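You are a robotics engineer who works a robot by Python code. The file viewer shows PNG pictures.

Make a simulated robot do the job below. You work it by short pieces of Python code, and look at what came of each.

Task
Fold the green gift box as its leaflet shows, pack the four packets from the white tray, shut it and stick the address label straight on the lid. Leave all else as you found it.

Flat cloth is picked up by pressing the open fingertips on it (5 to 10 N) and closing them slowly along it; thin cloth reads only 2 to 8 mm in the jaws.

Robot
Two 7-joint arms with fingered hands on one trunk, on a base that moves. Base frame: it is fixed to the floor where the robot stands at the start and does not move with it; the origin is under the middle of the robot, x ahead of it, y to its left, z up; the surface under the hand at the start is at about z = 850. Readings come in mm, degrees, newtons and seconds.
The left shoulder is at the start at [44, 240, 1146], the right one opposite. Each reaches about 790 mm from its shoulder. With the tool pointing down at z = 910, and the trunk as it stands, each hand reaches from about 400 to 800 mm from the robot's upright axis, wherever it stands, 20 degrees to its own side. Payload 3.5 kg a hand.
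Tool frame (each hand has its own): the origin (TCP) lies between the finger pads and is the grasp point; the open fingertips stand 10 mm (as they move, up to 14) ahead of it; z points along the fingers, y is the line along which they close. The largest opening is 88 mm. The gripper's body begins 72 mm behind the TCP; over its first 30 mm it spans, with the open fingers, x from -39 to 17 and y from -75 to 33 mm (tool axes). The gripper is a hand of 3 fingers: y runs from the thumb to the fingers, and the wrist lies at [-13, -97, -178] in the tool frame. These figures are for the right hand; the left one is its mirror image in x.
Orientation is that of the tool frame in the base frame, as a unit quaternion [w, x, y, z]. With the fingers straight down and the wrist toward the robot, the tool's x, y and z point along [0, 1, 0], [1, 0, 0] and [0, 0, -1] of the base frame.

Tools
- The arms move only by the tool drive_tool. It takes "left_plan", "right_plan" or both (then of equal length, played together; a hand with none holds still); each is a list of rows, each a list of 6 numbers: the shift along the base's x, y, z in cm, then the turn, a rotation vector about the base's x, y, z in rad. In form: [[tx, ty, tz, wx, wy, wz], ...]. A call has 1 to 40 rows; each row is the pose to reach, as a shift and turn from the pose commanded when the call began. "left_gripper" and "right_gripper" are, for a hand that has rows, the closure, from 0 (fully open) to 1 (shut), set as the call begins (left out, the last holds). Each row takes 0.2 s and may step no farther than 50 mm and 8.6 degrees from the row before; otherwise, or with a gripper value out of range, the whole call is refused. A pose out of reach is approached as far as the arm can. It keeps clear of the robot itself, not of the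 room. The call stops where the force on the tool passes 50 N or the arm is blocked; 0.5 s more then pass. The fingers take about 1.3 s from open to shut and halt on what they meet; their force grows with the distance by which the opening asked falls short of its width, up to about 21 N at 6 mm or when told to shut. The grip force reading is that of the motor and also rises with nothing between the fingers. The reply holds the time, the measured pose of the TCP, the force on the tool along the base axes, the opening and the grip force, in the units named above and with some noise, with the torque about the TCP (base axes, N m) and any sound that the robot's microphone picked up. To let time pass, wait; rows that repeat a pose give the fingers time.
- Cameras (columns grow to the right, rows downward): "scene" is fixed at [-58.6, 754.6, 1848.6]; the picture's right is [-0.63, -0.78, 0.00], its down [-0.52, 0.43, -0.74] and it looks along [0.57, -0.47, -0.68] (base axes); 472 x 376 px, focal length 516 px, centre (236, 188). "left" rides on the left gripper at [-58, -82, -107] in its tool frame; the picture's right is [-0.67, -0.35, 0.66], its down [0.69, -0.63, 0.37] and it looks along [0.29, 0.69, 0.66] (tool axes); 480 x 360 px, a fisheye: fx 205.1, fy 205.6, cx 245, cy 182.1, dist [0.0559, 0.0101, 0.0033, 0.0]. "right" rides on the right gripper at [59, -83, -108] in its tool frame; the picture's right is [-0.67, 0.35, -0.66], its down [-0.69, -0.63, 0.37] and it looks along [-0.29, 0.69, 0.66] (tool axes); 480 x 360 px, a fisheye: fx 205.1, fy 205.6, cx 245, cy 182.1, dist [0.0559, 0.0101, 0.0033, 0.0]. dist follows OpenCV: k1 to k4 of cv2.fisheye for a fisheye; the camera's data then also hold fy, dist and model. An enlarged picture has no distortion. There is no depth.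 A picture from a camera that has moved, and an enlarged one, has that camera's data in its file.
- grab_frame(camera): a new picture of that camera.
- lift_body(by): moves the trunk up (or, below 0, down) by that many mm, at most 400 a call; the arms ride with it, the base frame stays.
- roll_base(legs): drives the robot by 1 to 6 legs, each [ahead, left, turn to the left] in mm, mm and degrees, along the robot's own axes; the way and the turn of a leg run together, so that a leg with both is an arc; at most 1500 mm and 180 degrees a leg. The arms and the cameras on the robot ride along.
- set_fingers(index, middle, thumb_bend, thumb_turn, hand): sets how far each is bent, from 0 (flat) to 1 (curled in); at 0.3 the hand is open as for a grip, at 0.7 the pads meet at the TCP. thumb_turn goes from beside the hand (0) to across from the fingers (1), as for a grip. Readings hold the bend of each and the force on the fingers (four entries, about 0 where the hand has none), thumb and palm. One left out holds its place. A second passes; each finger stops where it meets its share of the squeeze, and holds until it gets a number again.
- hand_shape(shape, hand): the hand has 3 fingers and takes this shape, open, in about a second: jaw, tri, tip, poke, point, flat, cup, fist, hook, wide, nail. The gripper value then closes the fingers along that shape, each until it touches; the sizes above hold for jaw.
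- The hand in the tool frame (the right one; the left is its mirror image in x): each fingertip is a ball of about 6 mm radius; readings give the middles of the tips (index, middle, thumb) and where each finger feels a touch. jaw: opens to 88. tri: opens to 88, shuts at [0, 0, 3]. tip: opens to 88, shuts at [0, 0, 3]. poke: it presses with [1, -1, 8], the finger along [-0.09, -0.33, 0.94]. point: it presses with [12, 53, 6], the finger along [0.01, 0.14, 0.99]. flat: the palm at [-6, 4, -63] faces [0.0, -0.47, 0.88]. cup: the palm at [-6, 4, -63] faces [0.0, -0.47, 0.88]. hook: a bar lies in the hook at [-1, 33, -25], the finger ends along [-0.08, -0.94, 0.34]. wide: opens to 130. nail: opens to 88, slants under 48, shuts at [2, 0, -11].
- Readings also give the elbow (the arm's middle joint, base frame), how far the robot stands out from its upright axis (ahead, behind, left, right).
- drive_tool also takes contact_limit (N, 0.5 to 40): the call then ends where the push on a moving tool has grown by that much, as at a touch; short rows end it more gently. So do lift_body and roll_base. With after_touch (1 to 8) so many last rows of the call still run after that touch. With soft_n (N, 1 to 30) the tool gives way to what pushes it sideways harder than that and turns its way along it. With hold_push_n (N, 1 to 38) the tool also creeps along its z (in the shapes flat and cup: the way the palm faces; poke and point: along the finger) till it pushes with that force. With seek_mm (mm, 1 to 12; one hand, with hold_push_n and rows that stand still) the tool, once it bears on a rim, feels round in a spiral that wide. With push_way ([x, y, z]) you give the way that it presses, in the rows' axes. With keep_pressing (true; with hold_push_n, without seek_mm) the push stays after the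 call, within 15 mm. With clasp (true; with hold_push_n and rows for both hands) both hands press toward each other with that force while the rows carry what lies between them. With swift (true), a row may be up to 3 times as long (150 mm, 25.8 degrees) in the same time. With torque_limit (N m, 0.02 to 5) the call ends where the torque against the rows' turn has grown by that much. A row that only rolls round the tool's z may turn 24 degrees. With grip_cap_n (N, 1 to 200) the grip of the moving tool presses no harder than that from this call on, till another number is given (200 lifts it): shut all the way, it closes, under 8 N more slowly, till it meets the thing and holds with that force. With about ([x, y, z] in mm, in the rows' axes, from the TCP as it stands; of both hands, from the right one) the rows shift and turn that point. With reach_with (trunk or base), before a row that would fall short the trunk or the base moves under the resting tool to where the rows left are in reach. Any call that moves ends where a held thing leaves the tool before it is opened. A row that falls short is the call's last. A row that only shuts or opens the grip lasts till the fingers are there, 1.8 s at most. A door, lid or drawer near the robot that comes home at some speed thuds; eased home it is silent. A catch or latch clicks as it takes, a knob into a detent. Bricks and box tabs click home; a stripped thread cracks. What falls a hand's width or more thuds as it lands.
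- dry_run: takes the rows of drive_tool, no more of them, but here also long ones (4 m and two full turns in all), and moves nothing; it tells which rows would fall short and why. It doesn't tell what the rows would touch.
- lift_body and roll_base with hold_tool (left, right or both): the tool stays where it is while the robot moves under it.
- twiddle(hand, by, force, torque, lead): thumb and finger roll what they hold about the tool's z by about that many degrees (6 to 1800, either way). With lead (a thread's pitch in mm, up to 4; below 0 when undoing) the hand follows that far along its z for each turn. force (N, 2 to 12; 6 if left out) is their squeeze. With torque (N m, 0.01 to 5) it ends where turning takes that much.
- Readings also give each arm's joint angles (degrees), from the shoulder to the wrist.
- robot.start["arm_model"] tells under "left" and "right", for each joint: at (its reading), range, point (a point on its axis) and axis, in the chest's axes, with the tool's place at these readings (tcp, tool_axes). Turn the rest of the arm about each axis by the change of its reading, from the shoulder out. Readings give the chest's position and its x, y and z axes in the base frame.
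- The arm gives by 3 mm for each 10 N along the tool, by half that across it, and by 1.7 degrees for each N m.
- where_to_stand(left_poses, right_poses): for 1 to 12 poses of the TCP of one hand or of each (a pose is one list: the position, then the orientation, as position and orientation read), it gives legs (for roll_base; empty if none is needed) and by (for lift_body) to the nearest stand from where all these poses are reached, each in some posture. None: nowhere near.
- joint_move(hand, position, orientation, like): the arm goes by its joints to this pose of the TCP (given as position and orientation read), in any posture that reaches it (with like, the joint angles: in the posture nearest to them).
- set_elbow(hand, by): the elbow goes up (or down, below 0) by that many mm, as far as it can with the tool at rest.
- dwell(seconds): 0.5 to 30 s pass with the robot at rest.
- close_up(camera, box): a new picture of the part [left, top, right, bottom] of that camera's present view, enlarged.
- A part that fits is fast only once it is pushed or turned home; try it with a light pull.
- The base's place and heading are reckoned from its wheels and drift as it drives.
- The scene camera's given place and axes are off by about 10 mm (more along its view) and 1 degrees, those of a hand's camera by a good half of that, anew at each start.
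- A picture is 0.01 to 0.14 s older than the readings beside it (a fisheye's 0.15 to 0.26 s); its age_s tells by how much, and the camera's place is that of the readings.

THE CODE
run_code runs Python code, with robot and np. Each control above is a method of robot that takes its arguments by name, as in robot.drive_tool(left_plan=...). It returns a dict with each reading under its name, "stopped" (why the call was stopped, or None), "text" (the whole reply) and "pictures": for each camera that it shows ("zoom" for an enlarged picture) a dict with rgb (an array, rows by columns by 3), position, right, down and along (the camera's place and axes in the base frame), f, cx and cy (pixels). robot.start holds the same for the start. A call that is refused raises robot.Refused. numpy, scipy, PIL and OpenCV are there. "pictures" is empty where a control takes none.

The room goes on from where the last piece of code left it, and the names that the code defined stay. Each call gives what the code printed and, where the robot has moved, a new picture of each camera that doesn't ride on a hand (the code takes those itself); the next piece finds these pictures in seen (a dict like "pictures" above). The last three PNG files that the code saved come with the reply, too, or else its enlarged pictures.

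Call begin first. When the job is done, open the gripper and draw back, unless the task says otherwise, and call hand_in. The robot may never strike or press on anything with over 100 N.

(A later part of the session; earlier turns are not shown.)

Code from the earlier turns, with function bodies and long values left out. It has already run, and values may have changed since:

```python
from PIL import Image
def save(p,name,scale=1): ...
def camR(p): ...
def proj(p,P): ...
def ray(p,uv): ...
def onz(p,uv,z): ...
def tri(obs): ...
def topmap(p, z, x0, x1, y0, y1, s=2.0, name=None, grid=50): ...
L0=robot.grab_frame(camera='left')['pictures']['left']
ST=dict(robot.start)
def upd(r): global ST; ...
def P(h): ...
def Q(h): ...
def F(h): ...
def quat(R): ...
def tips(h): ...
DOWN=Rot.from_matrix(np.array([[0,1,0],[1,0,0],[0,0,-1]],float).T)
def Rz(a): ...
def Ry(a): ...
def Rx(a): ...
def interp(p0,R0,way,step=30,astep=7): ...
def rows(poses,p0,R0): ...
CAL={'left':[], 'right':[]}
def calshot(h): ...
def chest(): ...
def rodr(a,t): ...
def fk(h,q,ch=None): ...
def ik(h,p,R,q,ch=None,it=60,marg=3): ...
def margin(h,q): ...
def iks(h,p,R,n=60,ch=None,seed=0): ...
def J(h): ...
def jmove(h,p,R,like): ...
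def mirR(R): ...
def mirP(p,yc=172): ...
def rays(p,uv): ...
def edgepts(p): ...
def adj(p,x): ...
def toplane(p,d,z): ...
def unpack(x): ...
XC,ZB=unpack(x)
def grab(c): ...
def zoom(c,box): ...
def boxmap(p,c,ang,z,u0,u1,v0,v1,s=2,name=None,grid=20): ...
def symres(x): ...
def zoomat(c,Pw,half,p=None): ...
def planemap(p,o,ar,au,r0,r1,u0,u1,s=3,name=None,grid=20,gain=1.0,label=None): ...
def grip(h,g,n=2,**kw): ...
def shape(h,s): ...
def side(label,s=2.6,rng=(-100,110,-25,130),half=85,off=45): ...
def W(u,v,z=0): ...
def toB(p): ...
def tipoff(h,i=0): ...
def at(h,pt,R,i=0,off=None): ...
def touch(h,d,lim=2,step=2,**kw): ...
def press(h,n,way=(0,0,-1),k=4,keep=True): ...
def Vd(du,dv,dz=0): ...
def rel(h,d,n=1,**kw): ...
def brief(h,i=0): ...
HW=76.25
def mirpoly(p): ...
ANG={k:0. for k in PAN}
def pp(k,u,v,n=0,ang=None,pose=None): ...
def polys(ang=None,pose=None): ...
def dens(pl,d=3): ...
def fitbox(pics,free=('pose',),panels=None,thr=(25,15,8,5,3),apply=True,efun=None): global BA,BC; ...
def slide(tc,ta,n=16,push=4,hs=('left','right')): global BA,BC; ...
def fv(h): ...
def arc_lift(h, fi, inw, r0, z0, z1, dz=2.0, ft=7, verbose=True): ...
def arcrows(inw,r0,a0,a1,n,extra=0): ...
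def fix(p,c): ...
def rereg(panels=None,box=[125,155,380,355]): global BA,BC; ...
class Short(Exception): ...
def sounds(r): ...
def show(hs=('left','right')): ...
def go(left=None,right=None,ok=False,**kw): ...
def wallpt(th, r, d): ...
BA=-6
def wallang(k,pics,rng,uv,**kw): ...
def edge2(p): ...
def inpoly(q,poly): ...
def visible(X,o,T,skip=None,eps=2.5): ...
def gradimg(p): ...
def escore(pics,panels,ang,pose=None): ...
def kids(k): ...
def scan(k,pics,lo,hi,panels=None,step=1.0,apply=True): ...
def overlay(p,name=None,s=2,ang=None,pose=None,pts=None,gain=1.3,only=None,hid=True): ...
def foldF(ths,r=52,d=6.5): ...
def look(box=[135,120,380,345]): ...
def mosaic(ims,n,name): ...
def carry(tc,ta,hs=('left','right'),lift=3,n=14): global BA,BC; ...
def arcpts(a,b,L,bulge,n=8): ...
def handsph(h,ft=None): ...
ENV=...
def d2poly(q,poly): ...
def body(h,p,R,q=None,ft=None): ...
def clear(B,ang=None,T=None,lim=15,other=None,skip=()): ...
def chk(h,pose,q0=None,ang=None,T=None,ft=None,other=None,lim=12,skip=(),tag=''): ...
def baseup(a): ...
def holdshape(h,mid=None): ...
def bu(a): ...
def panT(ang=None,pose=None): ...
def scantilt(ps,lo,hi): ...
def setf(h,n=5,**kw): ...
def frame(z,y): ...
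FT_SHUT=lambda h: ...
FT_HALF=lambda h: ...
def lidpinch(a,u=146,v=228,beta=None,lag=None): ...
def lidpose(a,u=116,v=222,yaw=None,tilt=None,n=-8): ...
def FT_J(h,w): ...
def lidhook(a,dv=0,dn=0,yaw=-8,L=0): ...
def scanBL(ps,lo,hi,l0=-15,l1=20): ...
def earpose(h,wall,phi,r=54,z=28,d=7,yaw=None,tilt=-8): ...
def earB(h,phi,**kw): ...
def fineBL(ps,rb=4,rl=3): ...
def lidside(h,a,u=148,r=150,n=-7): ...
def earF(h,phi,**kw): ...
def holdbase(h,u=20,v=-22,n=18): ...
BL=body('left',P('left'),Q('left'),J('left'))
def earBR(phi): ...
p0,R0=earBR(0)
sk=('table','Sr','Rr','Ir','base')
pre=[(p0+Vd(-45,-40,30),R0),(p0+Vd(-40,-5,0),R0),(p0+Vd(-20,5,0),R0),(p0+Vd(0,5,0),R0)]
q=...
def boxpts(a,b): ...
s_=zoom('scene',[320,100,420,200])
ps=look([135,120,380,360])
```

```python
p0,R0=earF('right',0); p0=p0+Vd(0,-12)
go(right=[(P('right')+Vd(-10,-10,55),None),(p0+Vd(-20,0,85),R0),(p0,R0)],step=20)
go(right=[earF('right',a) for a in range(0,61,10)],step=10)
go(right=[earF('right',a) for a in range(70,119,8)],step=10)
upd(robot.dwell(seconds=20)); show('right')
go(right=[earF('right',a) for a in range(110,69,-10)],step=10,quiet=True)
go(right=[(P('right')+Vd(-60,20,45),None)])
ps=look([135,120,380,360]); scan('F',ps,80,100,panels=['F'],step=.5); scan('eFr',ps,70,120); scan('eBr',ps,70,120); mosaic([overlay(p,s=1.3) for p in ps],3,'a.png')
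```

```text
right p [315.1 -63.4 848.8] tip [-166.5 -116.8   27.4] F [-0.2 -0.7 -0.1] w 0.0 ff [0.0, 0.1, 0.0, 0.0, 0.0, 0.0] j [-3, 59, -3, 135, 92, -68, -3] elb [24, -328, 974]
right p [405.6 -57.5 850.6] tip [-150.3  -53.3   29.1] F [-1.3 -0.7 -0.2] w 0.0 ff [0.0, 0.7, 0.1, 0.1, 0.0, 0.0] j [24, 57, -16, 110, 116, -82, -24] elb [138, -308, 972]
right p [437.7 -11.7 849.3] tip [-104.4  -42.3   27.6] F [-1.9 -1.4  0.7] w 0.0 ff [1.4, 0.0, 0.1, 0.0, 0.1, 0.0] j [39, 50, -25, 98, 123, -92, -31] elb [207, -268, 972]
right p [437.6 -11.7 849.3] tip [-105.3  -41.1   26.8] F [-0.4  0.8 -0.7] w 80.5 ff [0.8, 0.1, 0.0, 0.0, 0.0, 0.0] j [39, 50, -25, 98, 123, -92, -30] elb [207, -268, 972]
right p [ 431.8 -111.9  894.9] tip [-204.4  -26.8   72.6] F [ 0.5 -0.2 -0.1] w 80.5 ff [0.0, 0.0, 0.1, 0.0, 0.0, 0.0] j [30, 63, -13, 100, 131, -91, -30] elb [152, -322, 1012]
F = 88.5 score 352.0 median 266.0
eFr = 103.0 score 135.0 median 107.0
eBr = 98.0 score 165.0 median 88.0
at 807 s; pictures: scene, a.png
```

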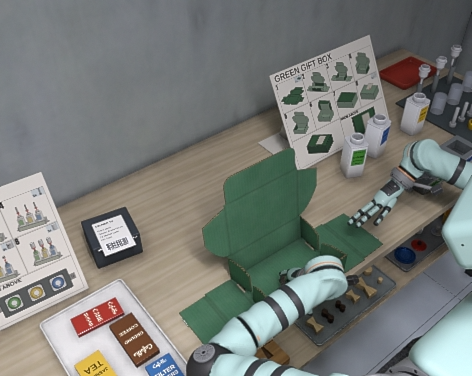

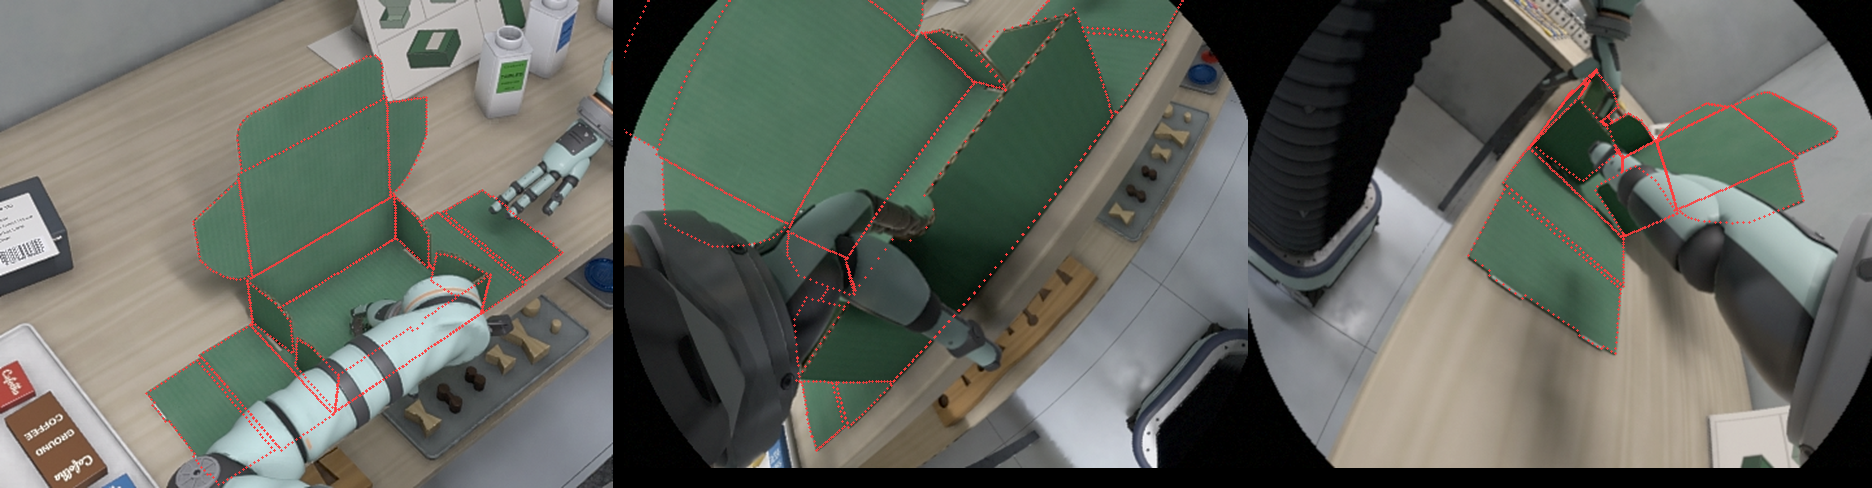

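```python
go(left=[(P('left')+[0,0,45],None)],right=[(P('right')+Vd(-30,0,50),None)],quiet=True)
def pinchF(h,u,z=50,cap=9):
    s=1 if h=='left' else -1; R=Rz(BA-4*s)*DOWN; p=pp('F',u,-HW-z)
    go(**{h:[(np.r_[p[:2],max(P(h)[2],p[2])],R)],h+'_gripper':0.4},step=15,quiet=True); go(**{h:[(p,R)]},step=15,quiet=True)
    upd(robot.drive_tool(**{h+'_plan':[[0]*6]*3,h+'_gripper':1},grip_cap_n=cap)); show(h)
pinchF('left',55)
r=upd(robot.roll_base(legs=[[-40,0,0]],hold_tool='left')); sounds(r); print(ST['robot x, y, heading'])
carry((435,170),0,hs=('left',),lift=1,n=10)
ps=look([135,120,380,376]); fitbox(ps[:1],panels=['Sl','Sr','Il','Ir'],thr=(15,8,5,3)); fineBL(ps,6,3); mosaic([overlay(p,s=1.3) for p in ps],3,'a.png')
```

```text
left p [398.8 226.4 900.4] tip [ 49.8 -73.8  42.6] F [0.6 0.4 0.1] w 0.0 ff [6.6, 2.2, 0.0, 0.1, 8.8, 0.0] j [70, 44, -66, 130, 77, -119, 127] elb [314, 537, 1055]
[-62.1, 170.5, -0.1]
left p [358.6 224.8 899.6] tip [  47.  -112.5   43. ] F [-0.7 -0.1  0.1] w 0.0 ff [6.4, 2.6, 0.1, 0.1, 9.2, 0.1] j [72, 43, -67, 130, 79, -122, 132] elb [277, 531, 1058]
fit [434.78 169.82   0.22] med 0.16 354 []
B,L [1256.49   83.     -3.  ]
at 818 s; pictures: scene, a.png
```

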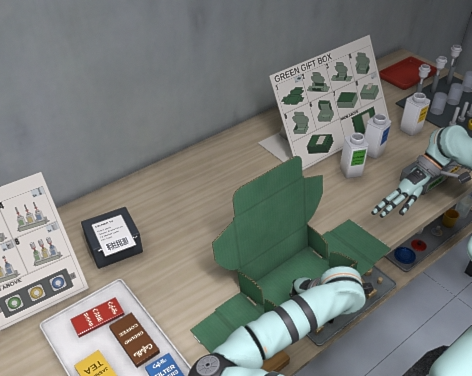

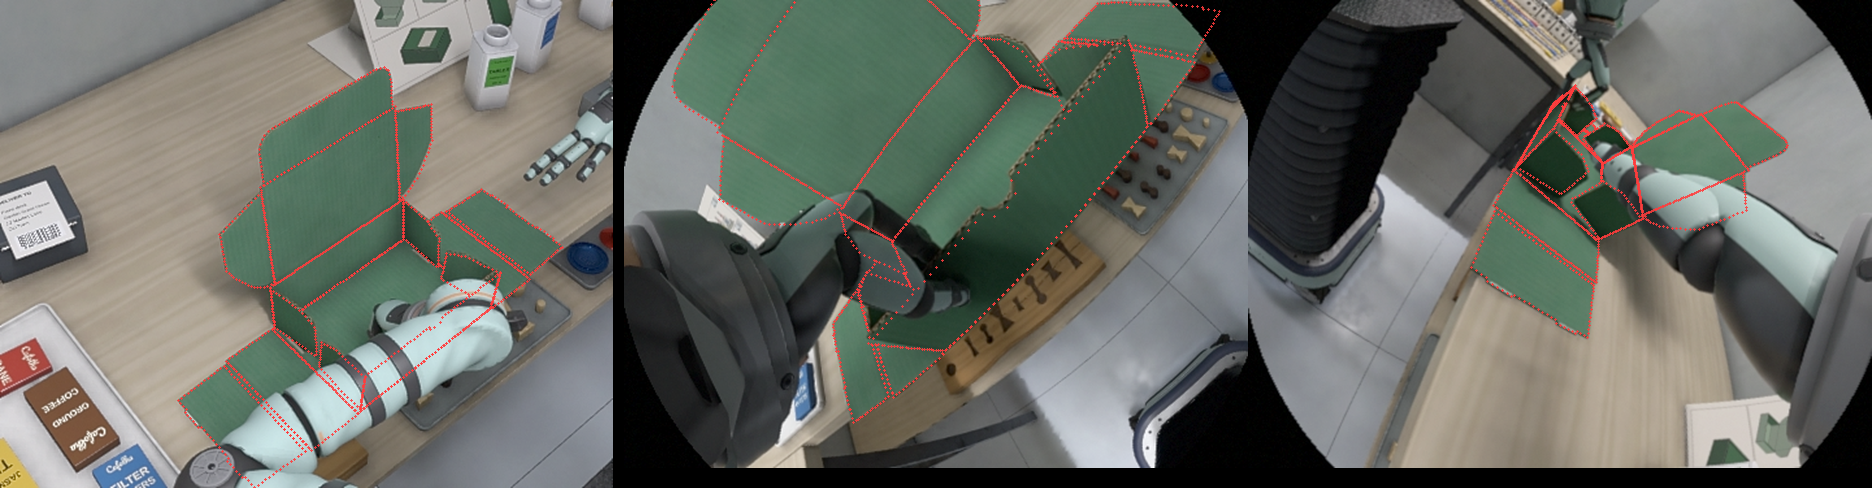

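```python
carry((425,170),0.2,hs=('left',),lift=0,n=4)
grip('left',0.04)
R=Rz(BA-10)*Ry(4)*DOWN; o=[2,48,3]
go(left=[at('left',W(25,-22,50),R,off=o),at('left',W(25,-22,18),R,off=o)],step=15,quiet=True); touch('left',(0,0,-18),2,quiet=True); press('left',18,k=6)
ps=look([135,120,380,376]); fitbox(ps[:1],panels=['Sl','Sr','Il','Ir'],thr=(8,5,3)); scan('F',ps,80,100,panels=['F'],step=.5)
def sidepose(h,th,r=None,v=None,d=8,yaw=None,tilt=None):
    s=1 if h=='left' else -1; t=np.radians(th)
    r=np.interp(th,[0,30,60,90],[128,124,112,100]) if r is None else r
    v=np.interp(th,[0,6,20,45,70],[-58,-56,-42,-15,5]) if v is None else v
    yaw=np.interp(th,[0,20,60],[55,60,85]) if yaw is None else yaw; tilt=np.interp(th,[0,60,90],[-20,-20,-15]) if tilt is None else tilt
    return at(h,W(s*(118+r*np.cos(t)+d*np.sin(t)),v,r*np.sin(t)-d*np.cos(t)-0.9),Rz(BA-s*yaw)*Ry(tilt)*DOWN,off=[s*9,88,-15.5])
BL=body('left',P('left'),Q('left'),J('left')); q=J('right')
q,_=chk('right',sidepose('right',-5.5,v=-90),q)
for th in(-5.5,0,10,20,30,45,60,75,92): q,_=chk('right',sidepose('right',th),q,ang={**ANG,'Sr':max(th,0)},other=BL,tag=th)
```

```text
left p [349.2 224.8 900.6] tip [ 50.4 -81.1  44. ] F [ 0.7 -0.4  0.4] w 0.0 ff [6.5, 2.8, 0.0, 0.0, 9.0, 0.0] j [72, 43, -68, 132, 80, -123, 135] elb [276, 530, 1060]
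left p [355.4 199.5 864.9] tip [ 16.7 -25.    6.5] F [ 0.9 -2.9 18.7] w 79.6 ff [0.0, 18.4, 0.1, 0.0, 0.0, 0.0] j [67, 38, -68, 125, 71, -114, 121] elb [271, 515, 1026]
fit [424.05 170.91   0.22] med 0.14 362 []
F = 89.5 score 363.0 median 285.0
 right [-13, 48, 6, 116, 111, -62, -44] e0 elb [-78, -298, 941] 
-5.5 right [-7, 49, 3, 111, 111, -63, -42] e0 elb [-46, -300, 935] middle/Ir:-4 index/Ir:6 middletip/table:8 middletip/Ir:12 middle/table:12
0 right [-7, 50, 4, 112, 112, -63, -41] e0 elb [-45, -305, 941] middle/Ir:-7 middletip/Ir:0 index/Ir:2 indextip/Ir:2 middletip/table:8
10 right [-4, 53, 4, 112, 116, -65, -39] e0 elb [-30, -316, 952] middle/Ir:-7 index/Ir:-4 indextip/Ir:-1 middletip/Ir:0
20 right [0, 56, 4, 112, 119, -68, -37] e0 elb [-9, -323, 962] index/Ir:-8 middle/Ir:-7 indextip/Ir:-1 middletip/Ir:0
30 right [7, 59, 0, 107, 126, -74, -38] e0 elb [25, -328, 973] index/Ir:-8 middle/Ir:-5 indextip/Ir:0 middletip/Ir:0
45 right [20, 60, -7, 100, 134, -83, -39] e0 elb [79, -323, 985] middle/Ir:0 middletip/Ir:0 index/Ir:1 indextip/Ir:3
60 right [33, 58, -14, 92, 141, -92, -40] e0 elb [130, -307, 994] middletip/Ir:0 middle/Ir:3 index/Ir:7 indextip/Ir:7
75 right [37, 57, -18, 94, 136, -90, -35] e0 elb [148, -300, 999] middletip/Ir:0 middle/Ir:6 indextip/Ir:8 index/Ir:10
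92 right [40, 56, -21, 98, 131, -87, -30] e0 elb [161, -292, 1001] middletip/Ir:1 middle/Ir:8 indextip/Ir:9
at 827 s; pictures: scene, 700_zoom.png
```

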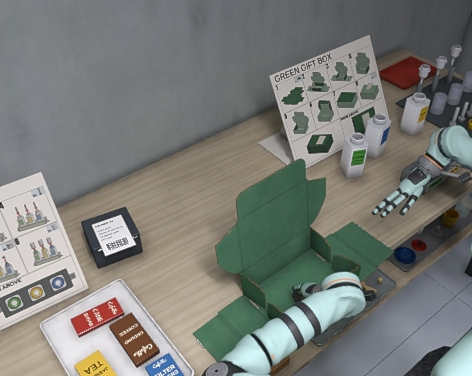

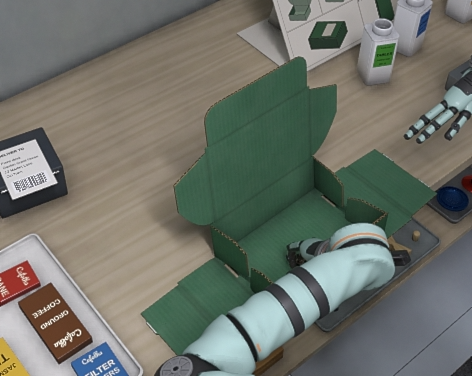

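```python
p0,R0=sidepose('right',-6.5,v=-92)
go(right=[(p0+[0,-10,110],R0),(p0,R0)],step=20)
go(right=[sidepose('right',-6.5,v=-57)],step=6,contact_limit=3); print([toB(t) for t in tips('right')])
go(right=[sidepose('right',a) for a in(-3,0,3,6,10,15,20)],step=8)
go(right=[sidepose('right',a) for a in range(25,46,5)],step=10)
ps=look([135,120,400,376]); scan('Sr',ps,25,65); mosaic([overlay(p,s=1.3) for p in ps],3,'a.png')
```

```text
right p [ 283.4 -131.9  784. ] tip [-241.4 -110.   -23. ] F [-0.2 -0.4 -0.2] w 80.5 ff [0.1, 0.1, 0.0, 0.0, 0.0, 0.0] j [-14, 45, 8, 115, 111, -66, -44] elb [-78, -287, 934]
right p [ 315.1 -132.5  786.3] tip [-242.2  -78.1  -20.8] F [ 0.2 -0.8  0.2] w 80.5 ff [0.1, 0.7, 0.0, 0.0, 0.0, 0.0] j [-7, 46, 5, 111, 110, -66, -42] elb [-49, -289, 930]
[array([-242.17,  -78.09,  -20.78]), array([-244.64,  -58.3 ,  -20.74]), array([-257.93, -119.62,  -13.4 ])]
right p [ 337.5 -130.3  842.4] tip [-236.4  -61.7   37.1] F [ 0.2  1.4 -1.6] w 0.2 ff [0.8, 0.0, 0.1, 0.1, 0.1, 0.1] j [0, 54, 5, 112, 118, -70, -35] elb [-10, -314, 954]
right p [ 382.1 -108.5  885.7] tip [-211.8  -35.8   75.1] F [-0.3  0.1 -0.3] w 0.2 ff [0.1, 1.2, 0.0, 0.0, 0.0, 0.0] j [20, 58, -5, 100, 134, -85, -37] elb [81, -320, 976]
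Sr = 49.0 score 320.0 median 233.0
at 839 s; pictures: scene, a.png
```

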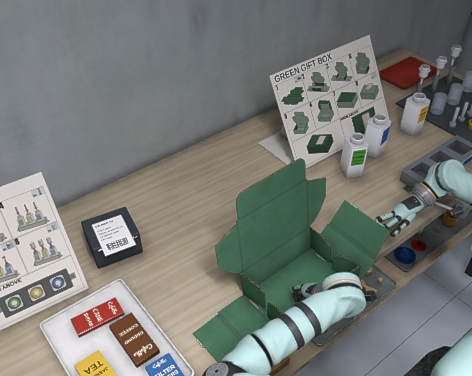

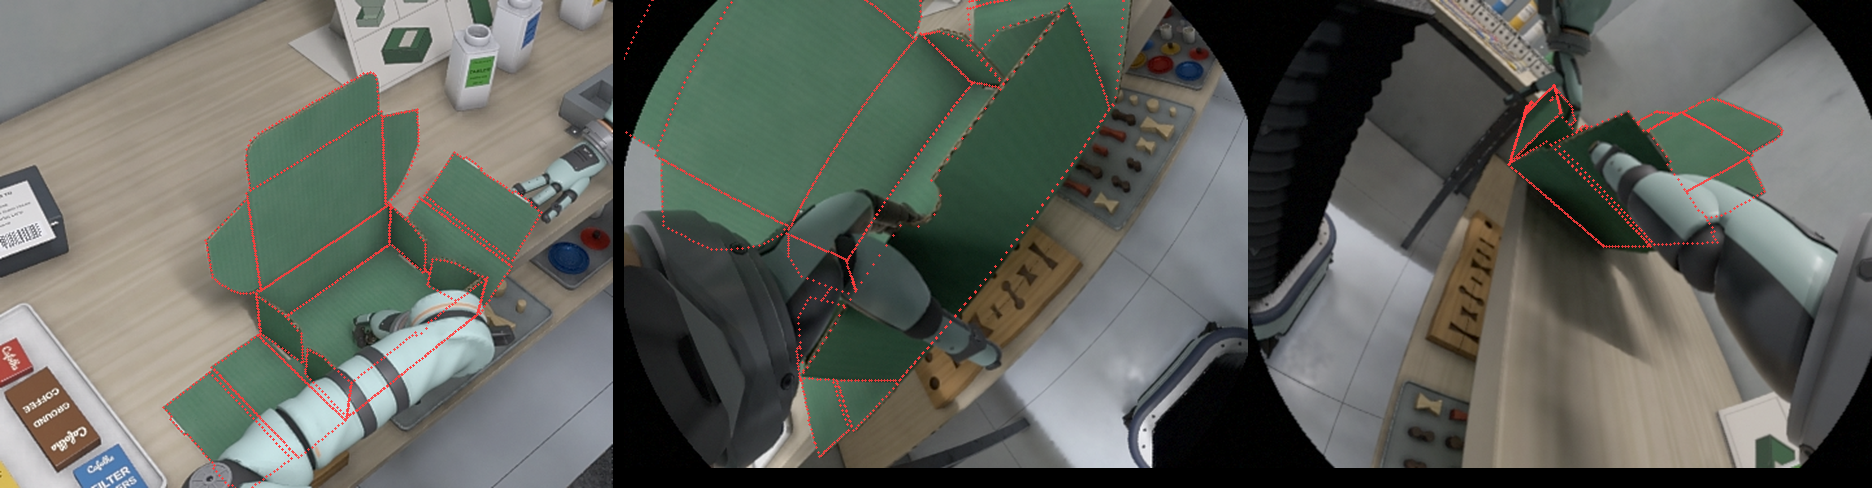

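```python
go(right=[sidepose('right',a) for a in range(50,81,5)],step=10)
for a in(85,89,92,95):
    go(right=[sidepose('right',a)],step=5,quiet=True); upd(robot.dwell(seconds=.5)); print(a,toB(tips('right')[1]),fv('right'),ST['right_finger forces'][:2])
upd(robot.dwell(seconds=25)); show('right')
ps=look([135,120,400,376]); ANG['Sr']=90; scan('Sr',ps,80,100,panels=['Sr']); scan('Rr',ps,-10,30); scan('eFr',ps,80,115); mosaic([overlay(p,s=1.3) for p in ps],3,'a.png')
```

```text
right p [412.2 -52.  913.2] tip [-152.4  -16.9  100.2] F [-1.6 -0.2  0.7] w 0.2 ff [0.0, 0.9, 0.0, 0.0, 0.1, 0.1] j [37, 55, -16, 96, 134, -91, -32] elb [150, -293, 996]
85 [-135.12    4.76  100.14] [-1.6  -0.81 -0.2 ] [0.0, 0.8]
89 [-126.82    6.08  102.6 ] [-1.3   0.29  0.4 ] [0.0, 1.0]
92 [-122.4     5.63  100.3 ] [-2.1   0.49  1.  ] [0.0, 2.2]
95 [-116.27    5.67   98.53] [-4.    1.08 -0.6 ] [0.1, 3.4]
right p [413.7 -25.8 914.4] tip [-125.7  -14.3   97.3] F [-2.1 -0.3  0.9] w 0.2 ff [0.0, 2.6, 0.0, 0.1, 0.0, 0.0] j [40, 54, -19, 99, 130, -89, -27] elb [161, -284, 991]
Sr = 96.0 score 188.0 median 174.0
Rr = 16.0 score 300.0 median 243.0
eFr = 103.0 score 113.0 median 85.0
at 872 s; pictures: scene, a.png
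```

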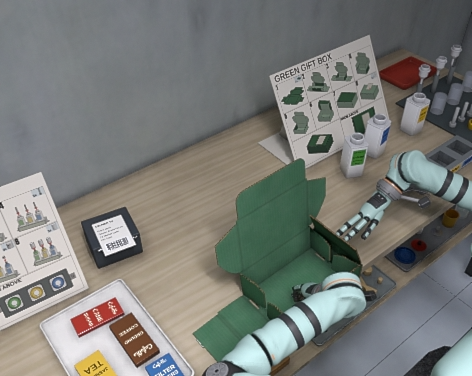

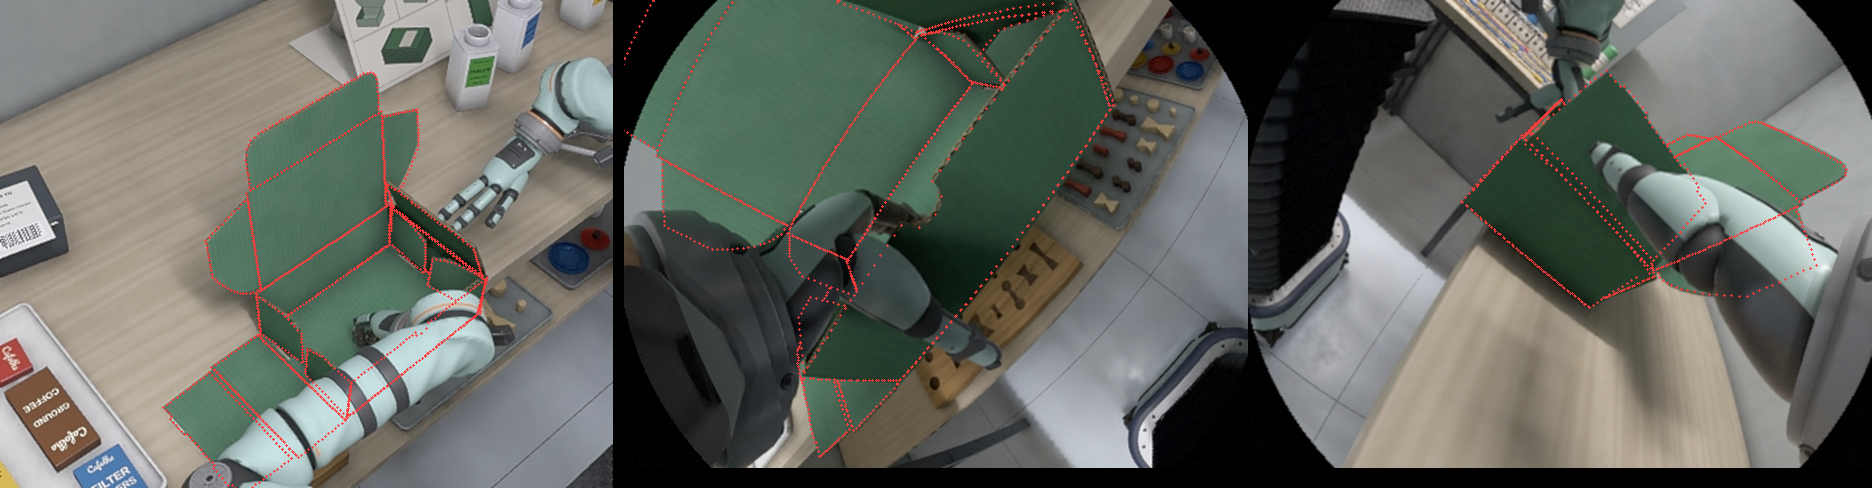

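```python
go(right=[sidepose('right',a,v=5) for a in range(88,49,-6)],step=10,quiet=True)
go(right=[(P('right')+Vd(-30,-20,30),None)])
ps=look([135,120,400,376]); ANG['Rr']=3; scan('Sr',ps,50,90); scan('Rr',ps,-10,30); scan('Sr',ps,50,90); mosaic([overlay(p,s=1.3) for p in ps],3,'a.png')
go(right=[(P('right')+Vd(0,-40,90),None)],left=[(P('left')+[0,0,90],None),(W(230,-70,160),Rz(-50)*DOWN)])
shape('right','jaw'); shape('left','flat')
go(right=[(W(-120,-120,190),Rz(20)*DOWN)],quiet=True)
holdbase('right',u=25)
```

```text
right p [ 388.1 -129.6  923.1] tip [-232.2  -35.8  112.4] F [-0.1 -0.8  0.4] w 0.2 ff [0.0, 0.0, 0.0, 0.0, 0.0, 0.0] j [25, 63, -5, 96, 143, -93, -38] elb [94, -329, 1004]
Sr = 69.0 score 323.0 median 178.0
Rr = 4.0 score 181.0 median 109.0
Sr = 69.0 score 324.0 median 178.0
left p [ 353.4  402.7 1005.3] tip [193.3 -44.2 147.2] F [-0.4  0.7  0.2] w 80.2 ff [0.1, 0.0, 0.0, 0.0, 0.0, 0.1] j [41, 81, -16, 128, 115, -83, 29] elb [118, 691, 1110]
right p [ 348.2 -128.1 1013.7] tip [-230.8  -74.4  202.4] F [0.2 0.3 0.7] w 0.2 ff [0.1, 0.0, 0.0, 0.0, 0.1, 0.0] j [20, 74, 5, 107, 154, -91, -29] elb [68, -355, 1060]
   > right hand out of reach, approached as far as the arm can: row 9 (row 9: joint 4, 6 at its end (1 is at the shoulder); short by 17.0 mm and 7.0 degrees)
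Traceback (most recent call last):
  File "code91", line 7, in <module>
    go(right=[(W(-120,-120,190),Rz(20)*DOWN)],quiet=True)
    ~~^^^^^^^^^^^^^^^^^^^^^^^^^^^^^^^^^^^^^^^^^^^^^^^^^^^
  File "code44", line 16, in go
    if 'out of reach' in r['text'] or (r['stopped'] and 'contact_limit' not in kw): raise Short(r['stopped'] or 'out of reach')
                                                                                    ^^^^^^^^^^^^^^^^^^^^^^^^^^^^^^^^^^^^^^^^^^^
Short: out of reach
at 886 s; pictures: scene, a.png
```

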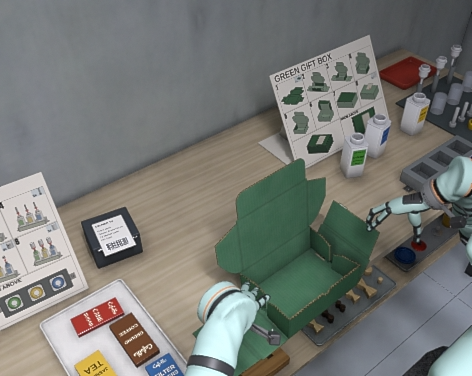

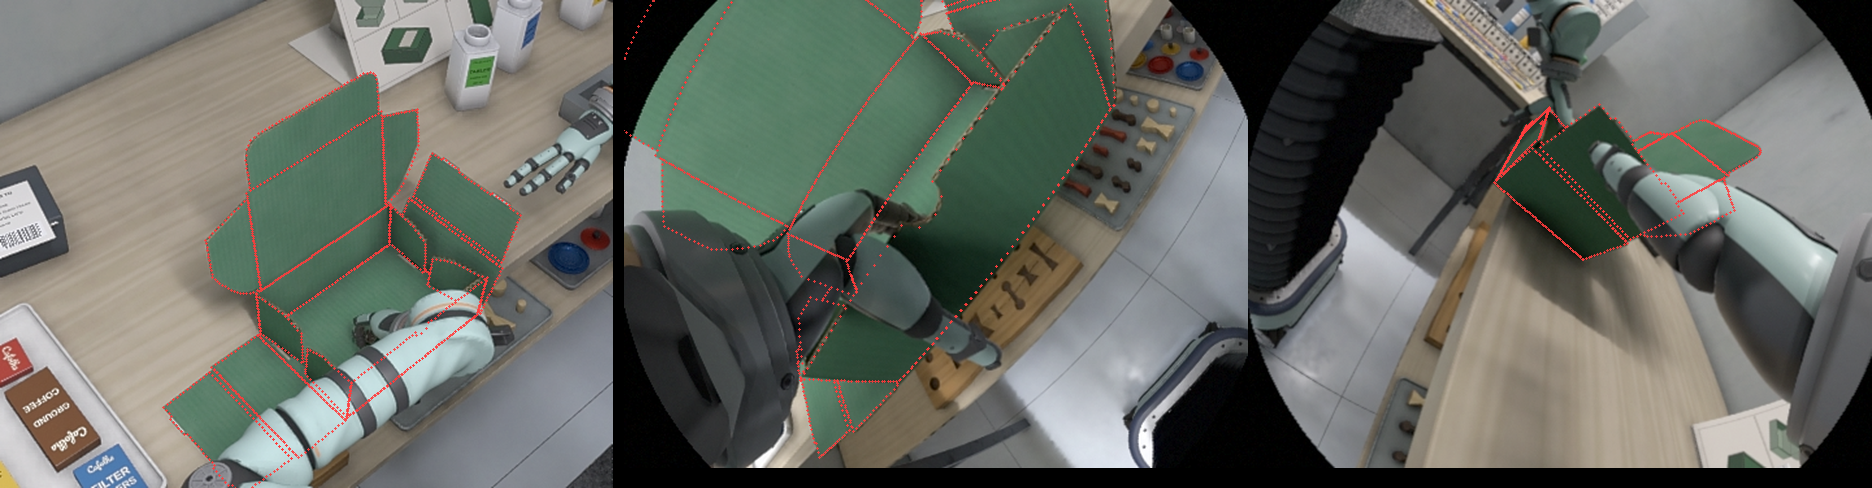

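```python
show('right')
r=upd(robot.set_elbow(hand='right',by=120)); sounds(r); show('right')
print(clear(body('right',P('right'),Q('right'),J('right')),lim=40))
go(right=[(W(-60,-80,170),Rz(15)*DOWN)])
holdbase('right',u=25)
print(clear(body('right',P('right'),Q('right'),J('right')),lim=25))
```

```text
right p [ 312.9   16.7 1037.8] tip [-123.3  -72.9  185.7] F [-0.8  0.2  0.2] w 81.2 ff [0.0, 0.0, 0.1, 0.0, 0.1, 0.0] j [48, 36, -2, 144, 135, -161, 108] elb [215, -212, 970]
right p [ 312.9   16.5 1037.8] tip [-123.6  -72.9  185.5] F [ 0.6 -0.1  0.2] w 81.2 ff [0.0, 0.0, 0.0, 0.0, 0.0, 0.0] j [50, 55, -10, 144, 114, -123, 87] elb [199, -278, 1032]

right p [ 345.7  109.7 1023. ] tip [-43.1 -32.6 167.9] F [0.3 0.2 0. ] w 81.2 ff [0.0, 0.0, 0.0, 0.1, 0.1, 0.0] j [78, 45, -46, 134, 105, -132, 124] elb [283, -193, 1101]
right p [354.4 141.1 864.3] tip [-17.9 -22.7   7.1] F [-2.4 -3.8 21.5] w 84.4 ff [0.0, 21.2, 0.1, 0.0, 0.0, 0.0] j [59, 33, -60, 124, 71, -124, 119] elb [251, -163, 980]
middletip/base:0 indextip/base:1 middletip/table:1 indextip/table:3 palm/F:8 middle/base:9 index/base:11 thumb/F:11 middle/table:11
at 897 s; pictures: scene
```

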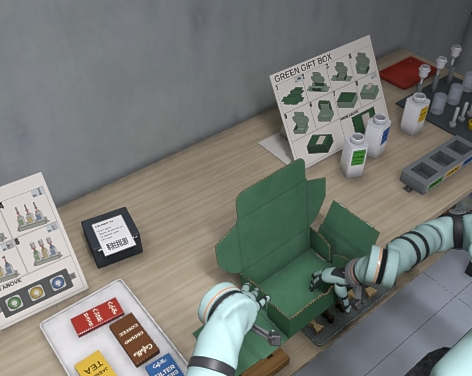

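```python
ps=look([135,120,400,376]); fitbox(ps[:1],panels=['Sl','Il','L','T','wl','wr'],thr=(8,5,3),apply=False)
p0,R0=sidepose('left',-6.5,v=-92)
go(left=[(p0+[0,10,110],R0),(p0,R0)],step=20)
go(left=[sidepose('left',-6.5,v=-57)],step=6,contact_limit=3); print([toB(t) for t in tips('left')])
go(left=[sidepose('left',a) for a in(-3,0,3,6,10,15,20)],step=8)
go(left=[sidepose('left',a) for a in range(25,81,5)],step=10)
for a in(85,89,92,94):
    go(left=[sidepose('left',a)],step=5,quiet=True); upd(robot.dwell(seconds=.5)); print(a,toB(tips('left')[1]),fv('left'),ST['left_finger forces'][:2])
upd(robot.dwell(seconds=25)); show('left')
go(left=[sidepose('left',a,v=5) for a in range(88,49,-6)],step=10,quiet=True)
go(left=[(P('left')+Vd(30,-20,50),None)])
ps=look([135,120,400,376]); ANG['Rl']=3; scan('Sl',ps,50,90); scan('Rl',ps,-10,30); mosaic([overlay(p,s=1.3) for p in ps],3,'a.png')
```

```text
fit [421.   171.91   0.49] med 0.64 348 []
left p [280.6 471.7 786.3] tip [ 239.9 -111.5  -24.4] F [ 0.1 -0.6 -0.4] w 0.0 ff [0.0, 0.0, 0.0, 0.0, 0.0, 0.0] j [-14, 42, 11, 117, 110, -69, -41] elb [-83, 615, 918]
left p [310.  473.5 785.3] tip [241.5 -82.  -25.6] F [-1.1 -0.3  0.1] w 0.0 ff [0.1, 0.0, 0.0, 0.0, 0.1, 0.0] j [-8, 42, 8, 112, 109, -70, -40] elb [-50, 618, 915]
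[array([241.51, -82.02, -25.62]), array([244.63, -60.77, -22.78]), array([ 256.93, -122.49,  -14.3 ])]
   > stops so far: 1
   > stopped in row 2 (left hand): the arm was blocked (forearm on something outside); the commanded pose is now the measured one
left p [312.4 474.1 782.9] tip [242.2 -79.4 -28. ] F [ 0.3 -0.1 -0.1] w 0.0 ff [0.1, 0.0, 0.1, 0.1, 0.0, 0.1] j [-8, 46, 6, 112, 110, -66, -41] elb [-48, 630, 925]
STOPPED: stopped in row 2 (left hand): the arm was blocked (forearm on somethin
Traceback (most recent call last):
  File "code93", line 6, in <module>
    go(left=[sidepose('left',a) for a in(-3,0,3,6,10,15,20)],step=8)
    ~~^^^^^^^^^^^^^^^^^^^^^^^^^^^^^^^^^^^^^^^^^^^^^^^^^^^^^^^^^^^^^^
  File "code44", line 16, in go
    if 'out of reach' in r['text'] or (r['stopped'] and 'contact_limit' not in kw): raise Short(r['stopped'] or 'out of reach')
                                                                                    ^^^^^^^^^^^^^^^^^^^^^^^^^^^^^^^^^^^^^^^^^^^
Short: stopped in row 2 (left hand): the arm was blocked (forearm on something outside); the commanded pose is now the measured one
at 905 s; hardest press of base, trunk or arm so far: 54 N; pictures: scene, 747_zoom.png
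```

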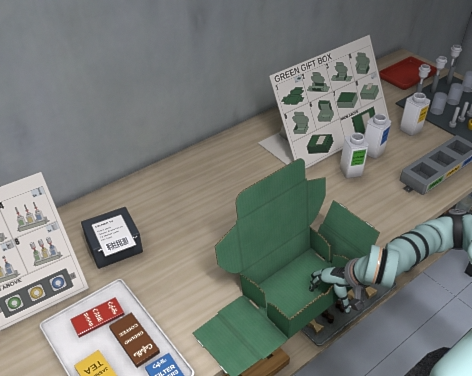

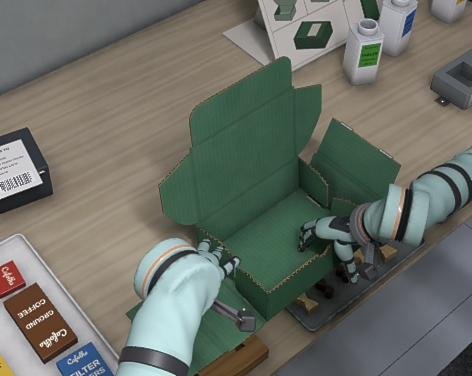

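```python
print(fk('left',J('left'))[2].round())
topmap(L0,851.5,-100,600,350,1100,1.2,'a.png')
pr=CAL['right'][7]; 
Qs=ST['right_orientation']
topmap(adj(pr,XC['right']),851.5,-200,600,350,1300,1.0,'b.png')
mosaic([Image.fromarray(grab('left')['rgb']).resize((900,675)),Image.fromarray(grab('right')['rgb']).resize((900,675))],2,'c.png')
```

```text
[[ -10.  341. 1130.]
 [ -12.  409. 1131.]
 [ -33.  473. 1071.]
 [ -54.  627.  925.]
 [  41.  633.  910.]
 [ 233.  602.  921.]
 [ 259.  565.  890.]]
at 905 s; hardest press of base, trunk or arm so far: 54 N; pictures: a.png, b.png, c.png
```

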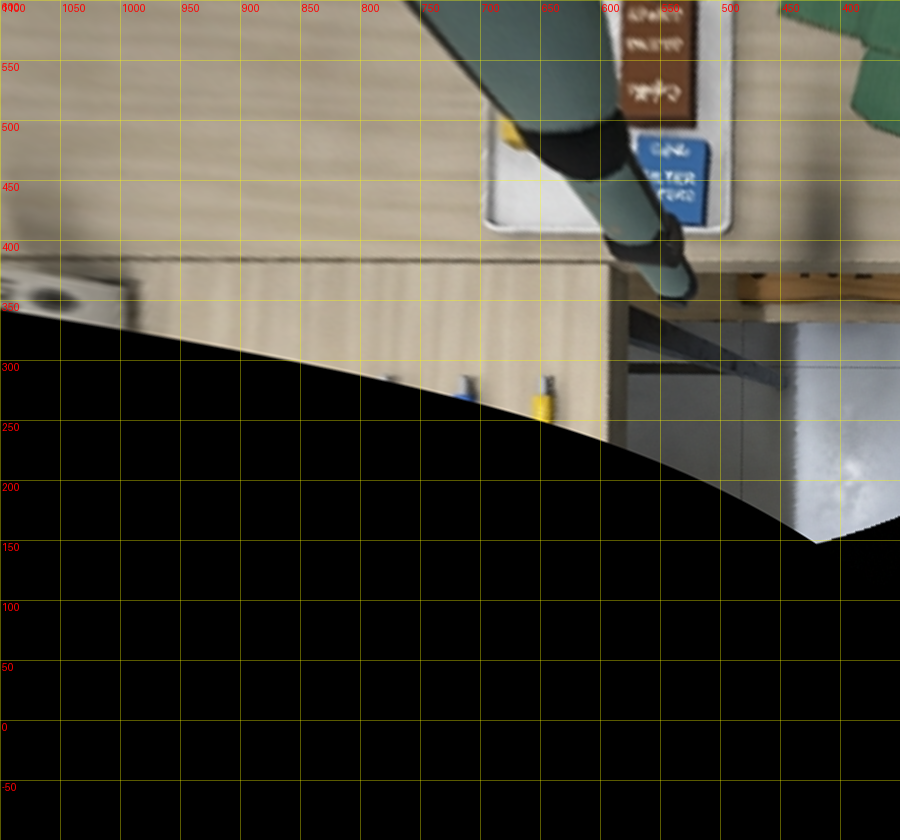

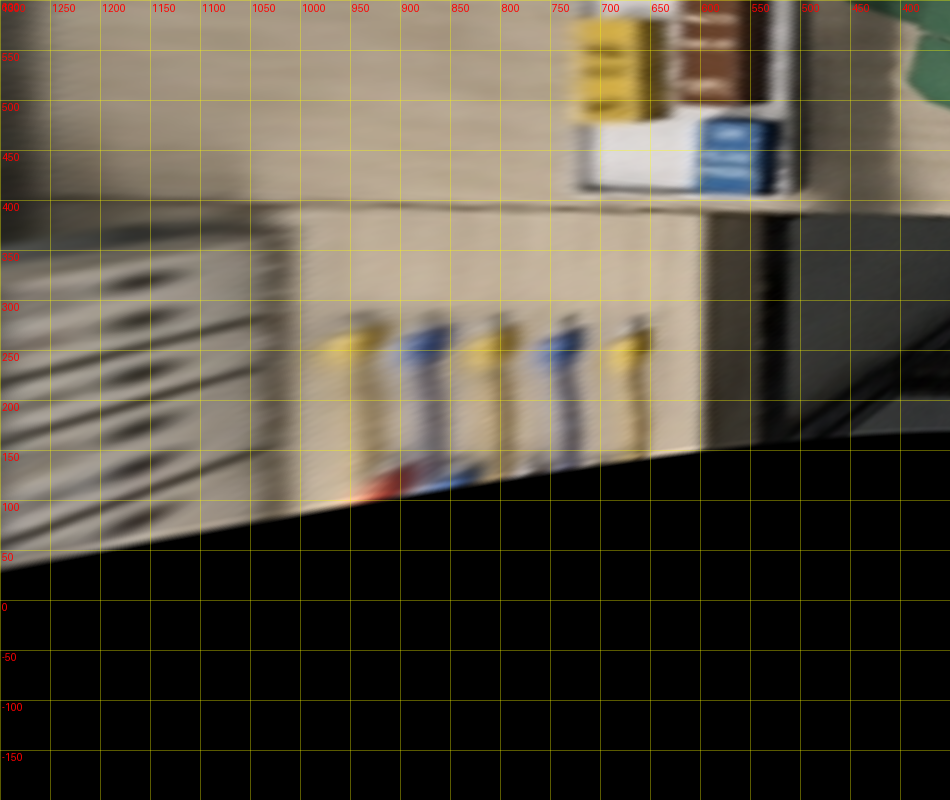

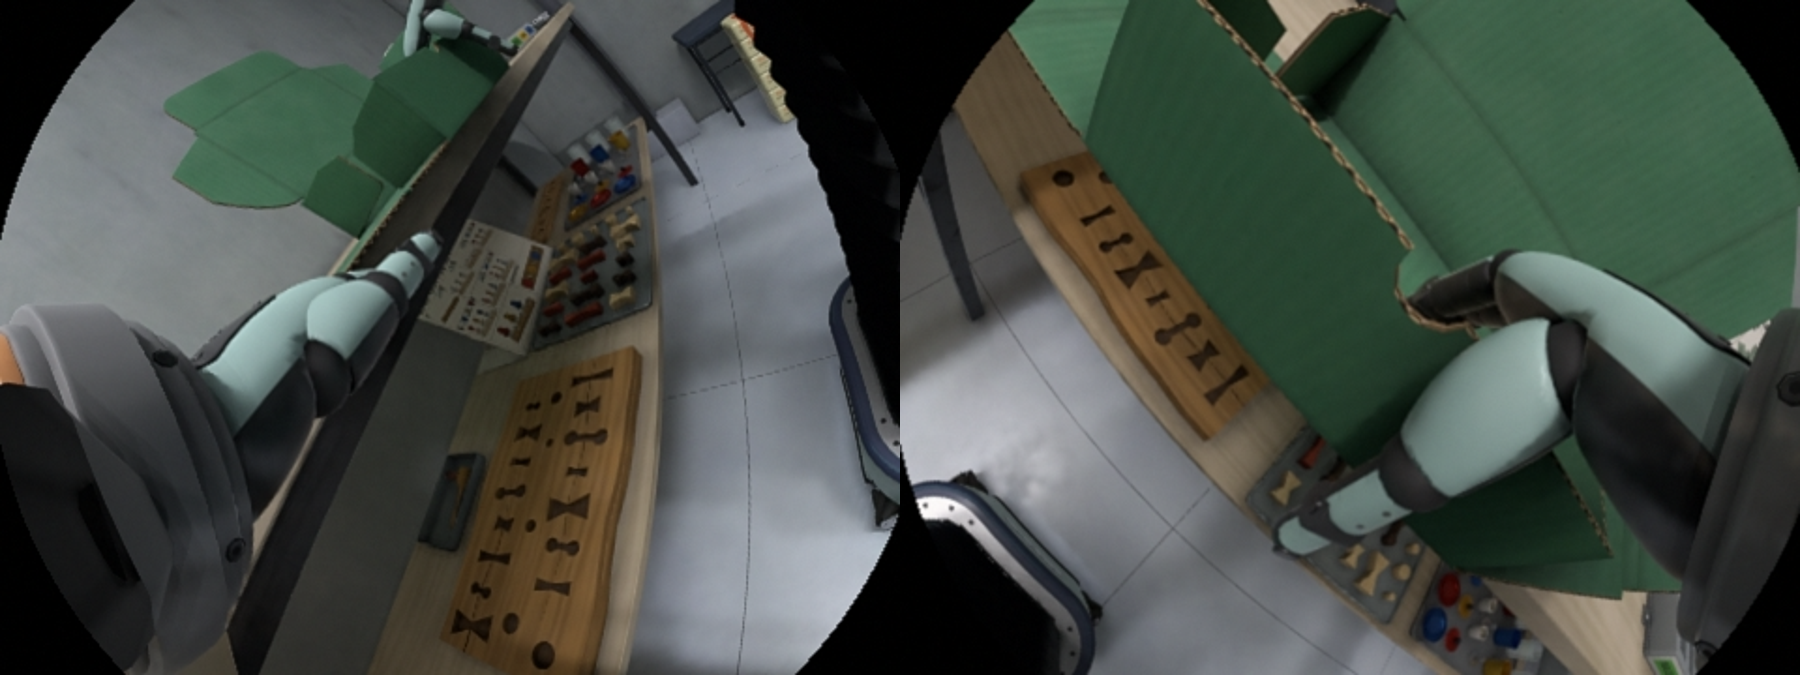

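```python
ENV['sidetable']=((-900,590,800),(385,1400,868))
r=upd(robot.set_elbow(hand='left',by=110)); sounds(r); show('left'); print(fk('left',J('left'))[2].round()[3:6])
print(clear(body('left',P('left'),Q('left'),J('left')),lim=40))
```

```text
> stops so far: 1
left p [312.5 474.4 782.8] tip [242.6 -79.2 -28.1] F [-0.4  0.4  0.1] w 0.0 ff [0.1, 0.1, 0.0, 0.0, 0.1, 0.1] j [-6, 73, -15, 112, 127, -33, -62] elb [-11, 696, 1030]
[[ -14.  696. 1030.]
 [  70.  684.  986.]
 [ 234.  604.  919.]]
flange/sidetable:-9 wrist/sidetable:-2 middle/Il:-1 middletip/table:10 index/Il:11 middle/table:14 middletip/Il:18 forearm/sidetable:18 indextip/Il:21
at 906 s; hardest press of base, trunk or arm so far: 54 N; pictures: scene
```

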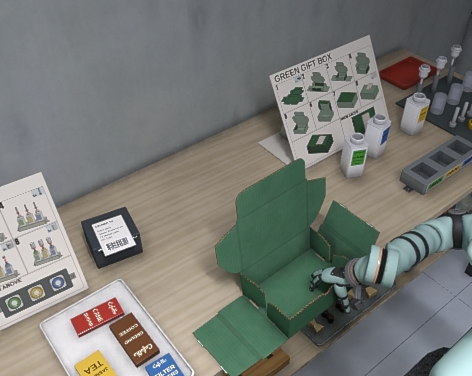

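```python
def sideL(th,**kw): return sidepose('left',th,yaw=np.interp(th,[0,20,60],[47,55,85]),tilt=np.interp(th,[0,20,50,90],[-10,-14,-20,-15]),**kw)
q=J('left')
for th in(-5.5,0,10,20,30,45,60,75,92): q,_=chk('left',sideL(th),q,ang={**ANG,'Sl':max(th,0)},tag=th,lim=50,skip=('Il','Rl','Sl','table','F','eFl','base','eBl','wl','B','L'))
go(left=[sideL(-5.5,v=-58)],step=6,astep=3)
go(left=[sideL(a) for a in(-3,0,3,6,10,15,20)],step=8)
print(clear(body('left',P('left'),Q('left'),J('left')),lim=60,skip=('Il','Rl','Sl','table','F','eFl','base','eBl','wl','B','L')))
```

```text
-5.5 left [11, 94, -41, 124, 88, -11, -16] e0 elb [36, 710, 1128] flange/sidetable:32 wrist/sidetable:42
0 left [11, 96, -40, 126, 90, -11, -17] e0 elb [36, 710, 1141] flange/sidetable:40
10 left [8, 96, -33, 123, 123, -16, -47] e0 elb [33, 710, 1144] flange/sidetable:49
20 left [7, 94, -26, 120, 132, -25, -53] e0 elb [33, 710, 1133] 
30 left [12, 88, -24, 114, 140, -39, -56] e0 elb [44, 708, 1108] 
45 left [25, 80, -27, 104, 146, -59, -55] e0 elb [82, 696, 1073] 
60 left [39, 72, -33, 94, 150, -75, -53] e0 elb [133, 674, 1059] 
75 left [44, 71, -36, 96, 145, -73, -47] e0 elb [150, 666, 1062] 
92 left [48, 69, -39, 99, 140, -70, -42] e0 elb [164, 658, 1063] 
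   > stops so far: 1
left p [301.4 470.6 801.7] tip [239.1 -78.3 -21. ] F [ 0.4 -0.6  0.7] w 0.0 ff [0.0, 0.3, 0.1, 0.0, 0.1, 0.0] j [8, 93, -38, 125, 83, -12, -12] elb [34, 713, 1127]
   > stops so far: 1
left p [325.1 469.8 850.2] tip [234.5 -64.4  31.9] F [ 0.4  0.1 -1.4] w 0.0 ff [0.0, 0.9, 0.1, 0.0, 0.1, 0.0] j [7, 93, -26, 120, 128, -25, -49] elb [31, 711, 1131]
at 911 s; hardest press of base, trunk or arm so far: 54 N; pictures: scene
```

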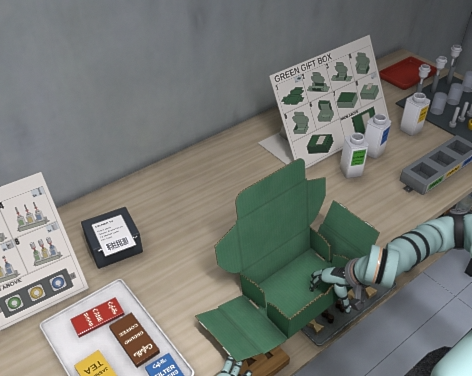

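```python
def sounds(r):
    for l in r['text'].split('\n'):
        if '_touch:' in l or l.startswith('stops so far') or l.startswith('stopped in row') and 'as much as was asked' in l: continue
        if any(w in l.lower() for w in('sound','heard','click','thud','short','stop','touch')): print('   >',l[:260])
go(left=[sideL(a) for a in range(25,81,5)],step=10)
for a in(85,89,92,94):
    go(left=[sideL(a)],step=5,quiet=True); upd(robot.dwell(seconds=.5)); print(a,toB(tips('left')[1]),fv('left'),ST['left_finger forces'][:2])
upd(robot.dwell(seconds=25)); show('left')
go(left=[sideL(a,v=5) for a in range(88,49,-6)],step=10,quiet=True)
go(left=[(P('left')+Vd(30,-20,50),None)])
ps=look([135,120,400,376]); ANG['Rl']=3; scan('Sl',ps,50,90); scan('Rl',ps,-10,30); mosaic([overlay(p,s=1.3) for p in ps],3,'a.png')
```

```text
left p [413.  393.7 915.4] tip [152.1 -14.3 101.1] F [ 1.4 -0.1  0.1] w 0.0 ff [0.0, 1.1, 0.1, 0.0, 0.0, 0.1] j [44, 69, -35, 97, 143, -73, -45] elb [152, 663, 1060]
85 [135.66   7.02 101.44] [1.3  0.31 1.1 ] [0.0, 1.1]
89 [126.55   5.35  99.1 ] [0.7 0.8 0.1] [0.1, 1.1]
92 [122.2    4.56  99.3 ] [ 0.1  0.5 -1.1] [0.1, 1.0]
94 [121.54   4.37 100.24] [1.3  1.21 0.2 ] [0.0, 1.4]
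left p [412.1 370.4 915.7] tip [127.8 -14.5 101.1] F [1.2 0.2 0.3] w 0.0 ff [0.0, 0.8, 0.1, 0.0, 0.1, 0.1] j [47, 68, -37, 100, 138, -71, -40] elb [164, 654, 1058]
left p [383.7 469.4 943.2] tip [230.2 -34.2 133.3] F [-0.5  0.2 -0.2] w 0.0 ff [0.0, 0.0, 0.0, 0.0, 0.0, 0.0] j [28, 82, -21, 100, 155, -73, -51] elb [90, 698, 1090]
Sl = 73.0 score 435.0 median 310.0
Rl = -4.0 score 273.0 median 208.0
at 951 s; hardest press of base, trunk or arm so far: 54 N; pictures: scene, a.png
```

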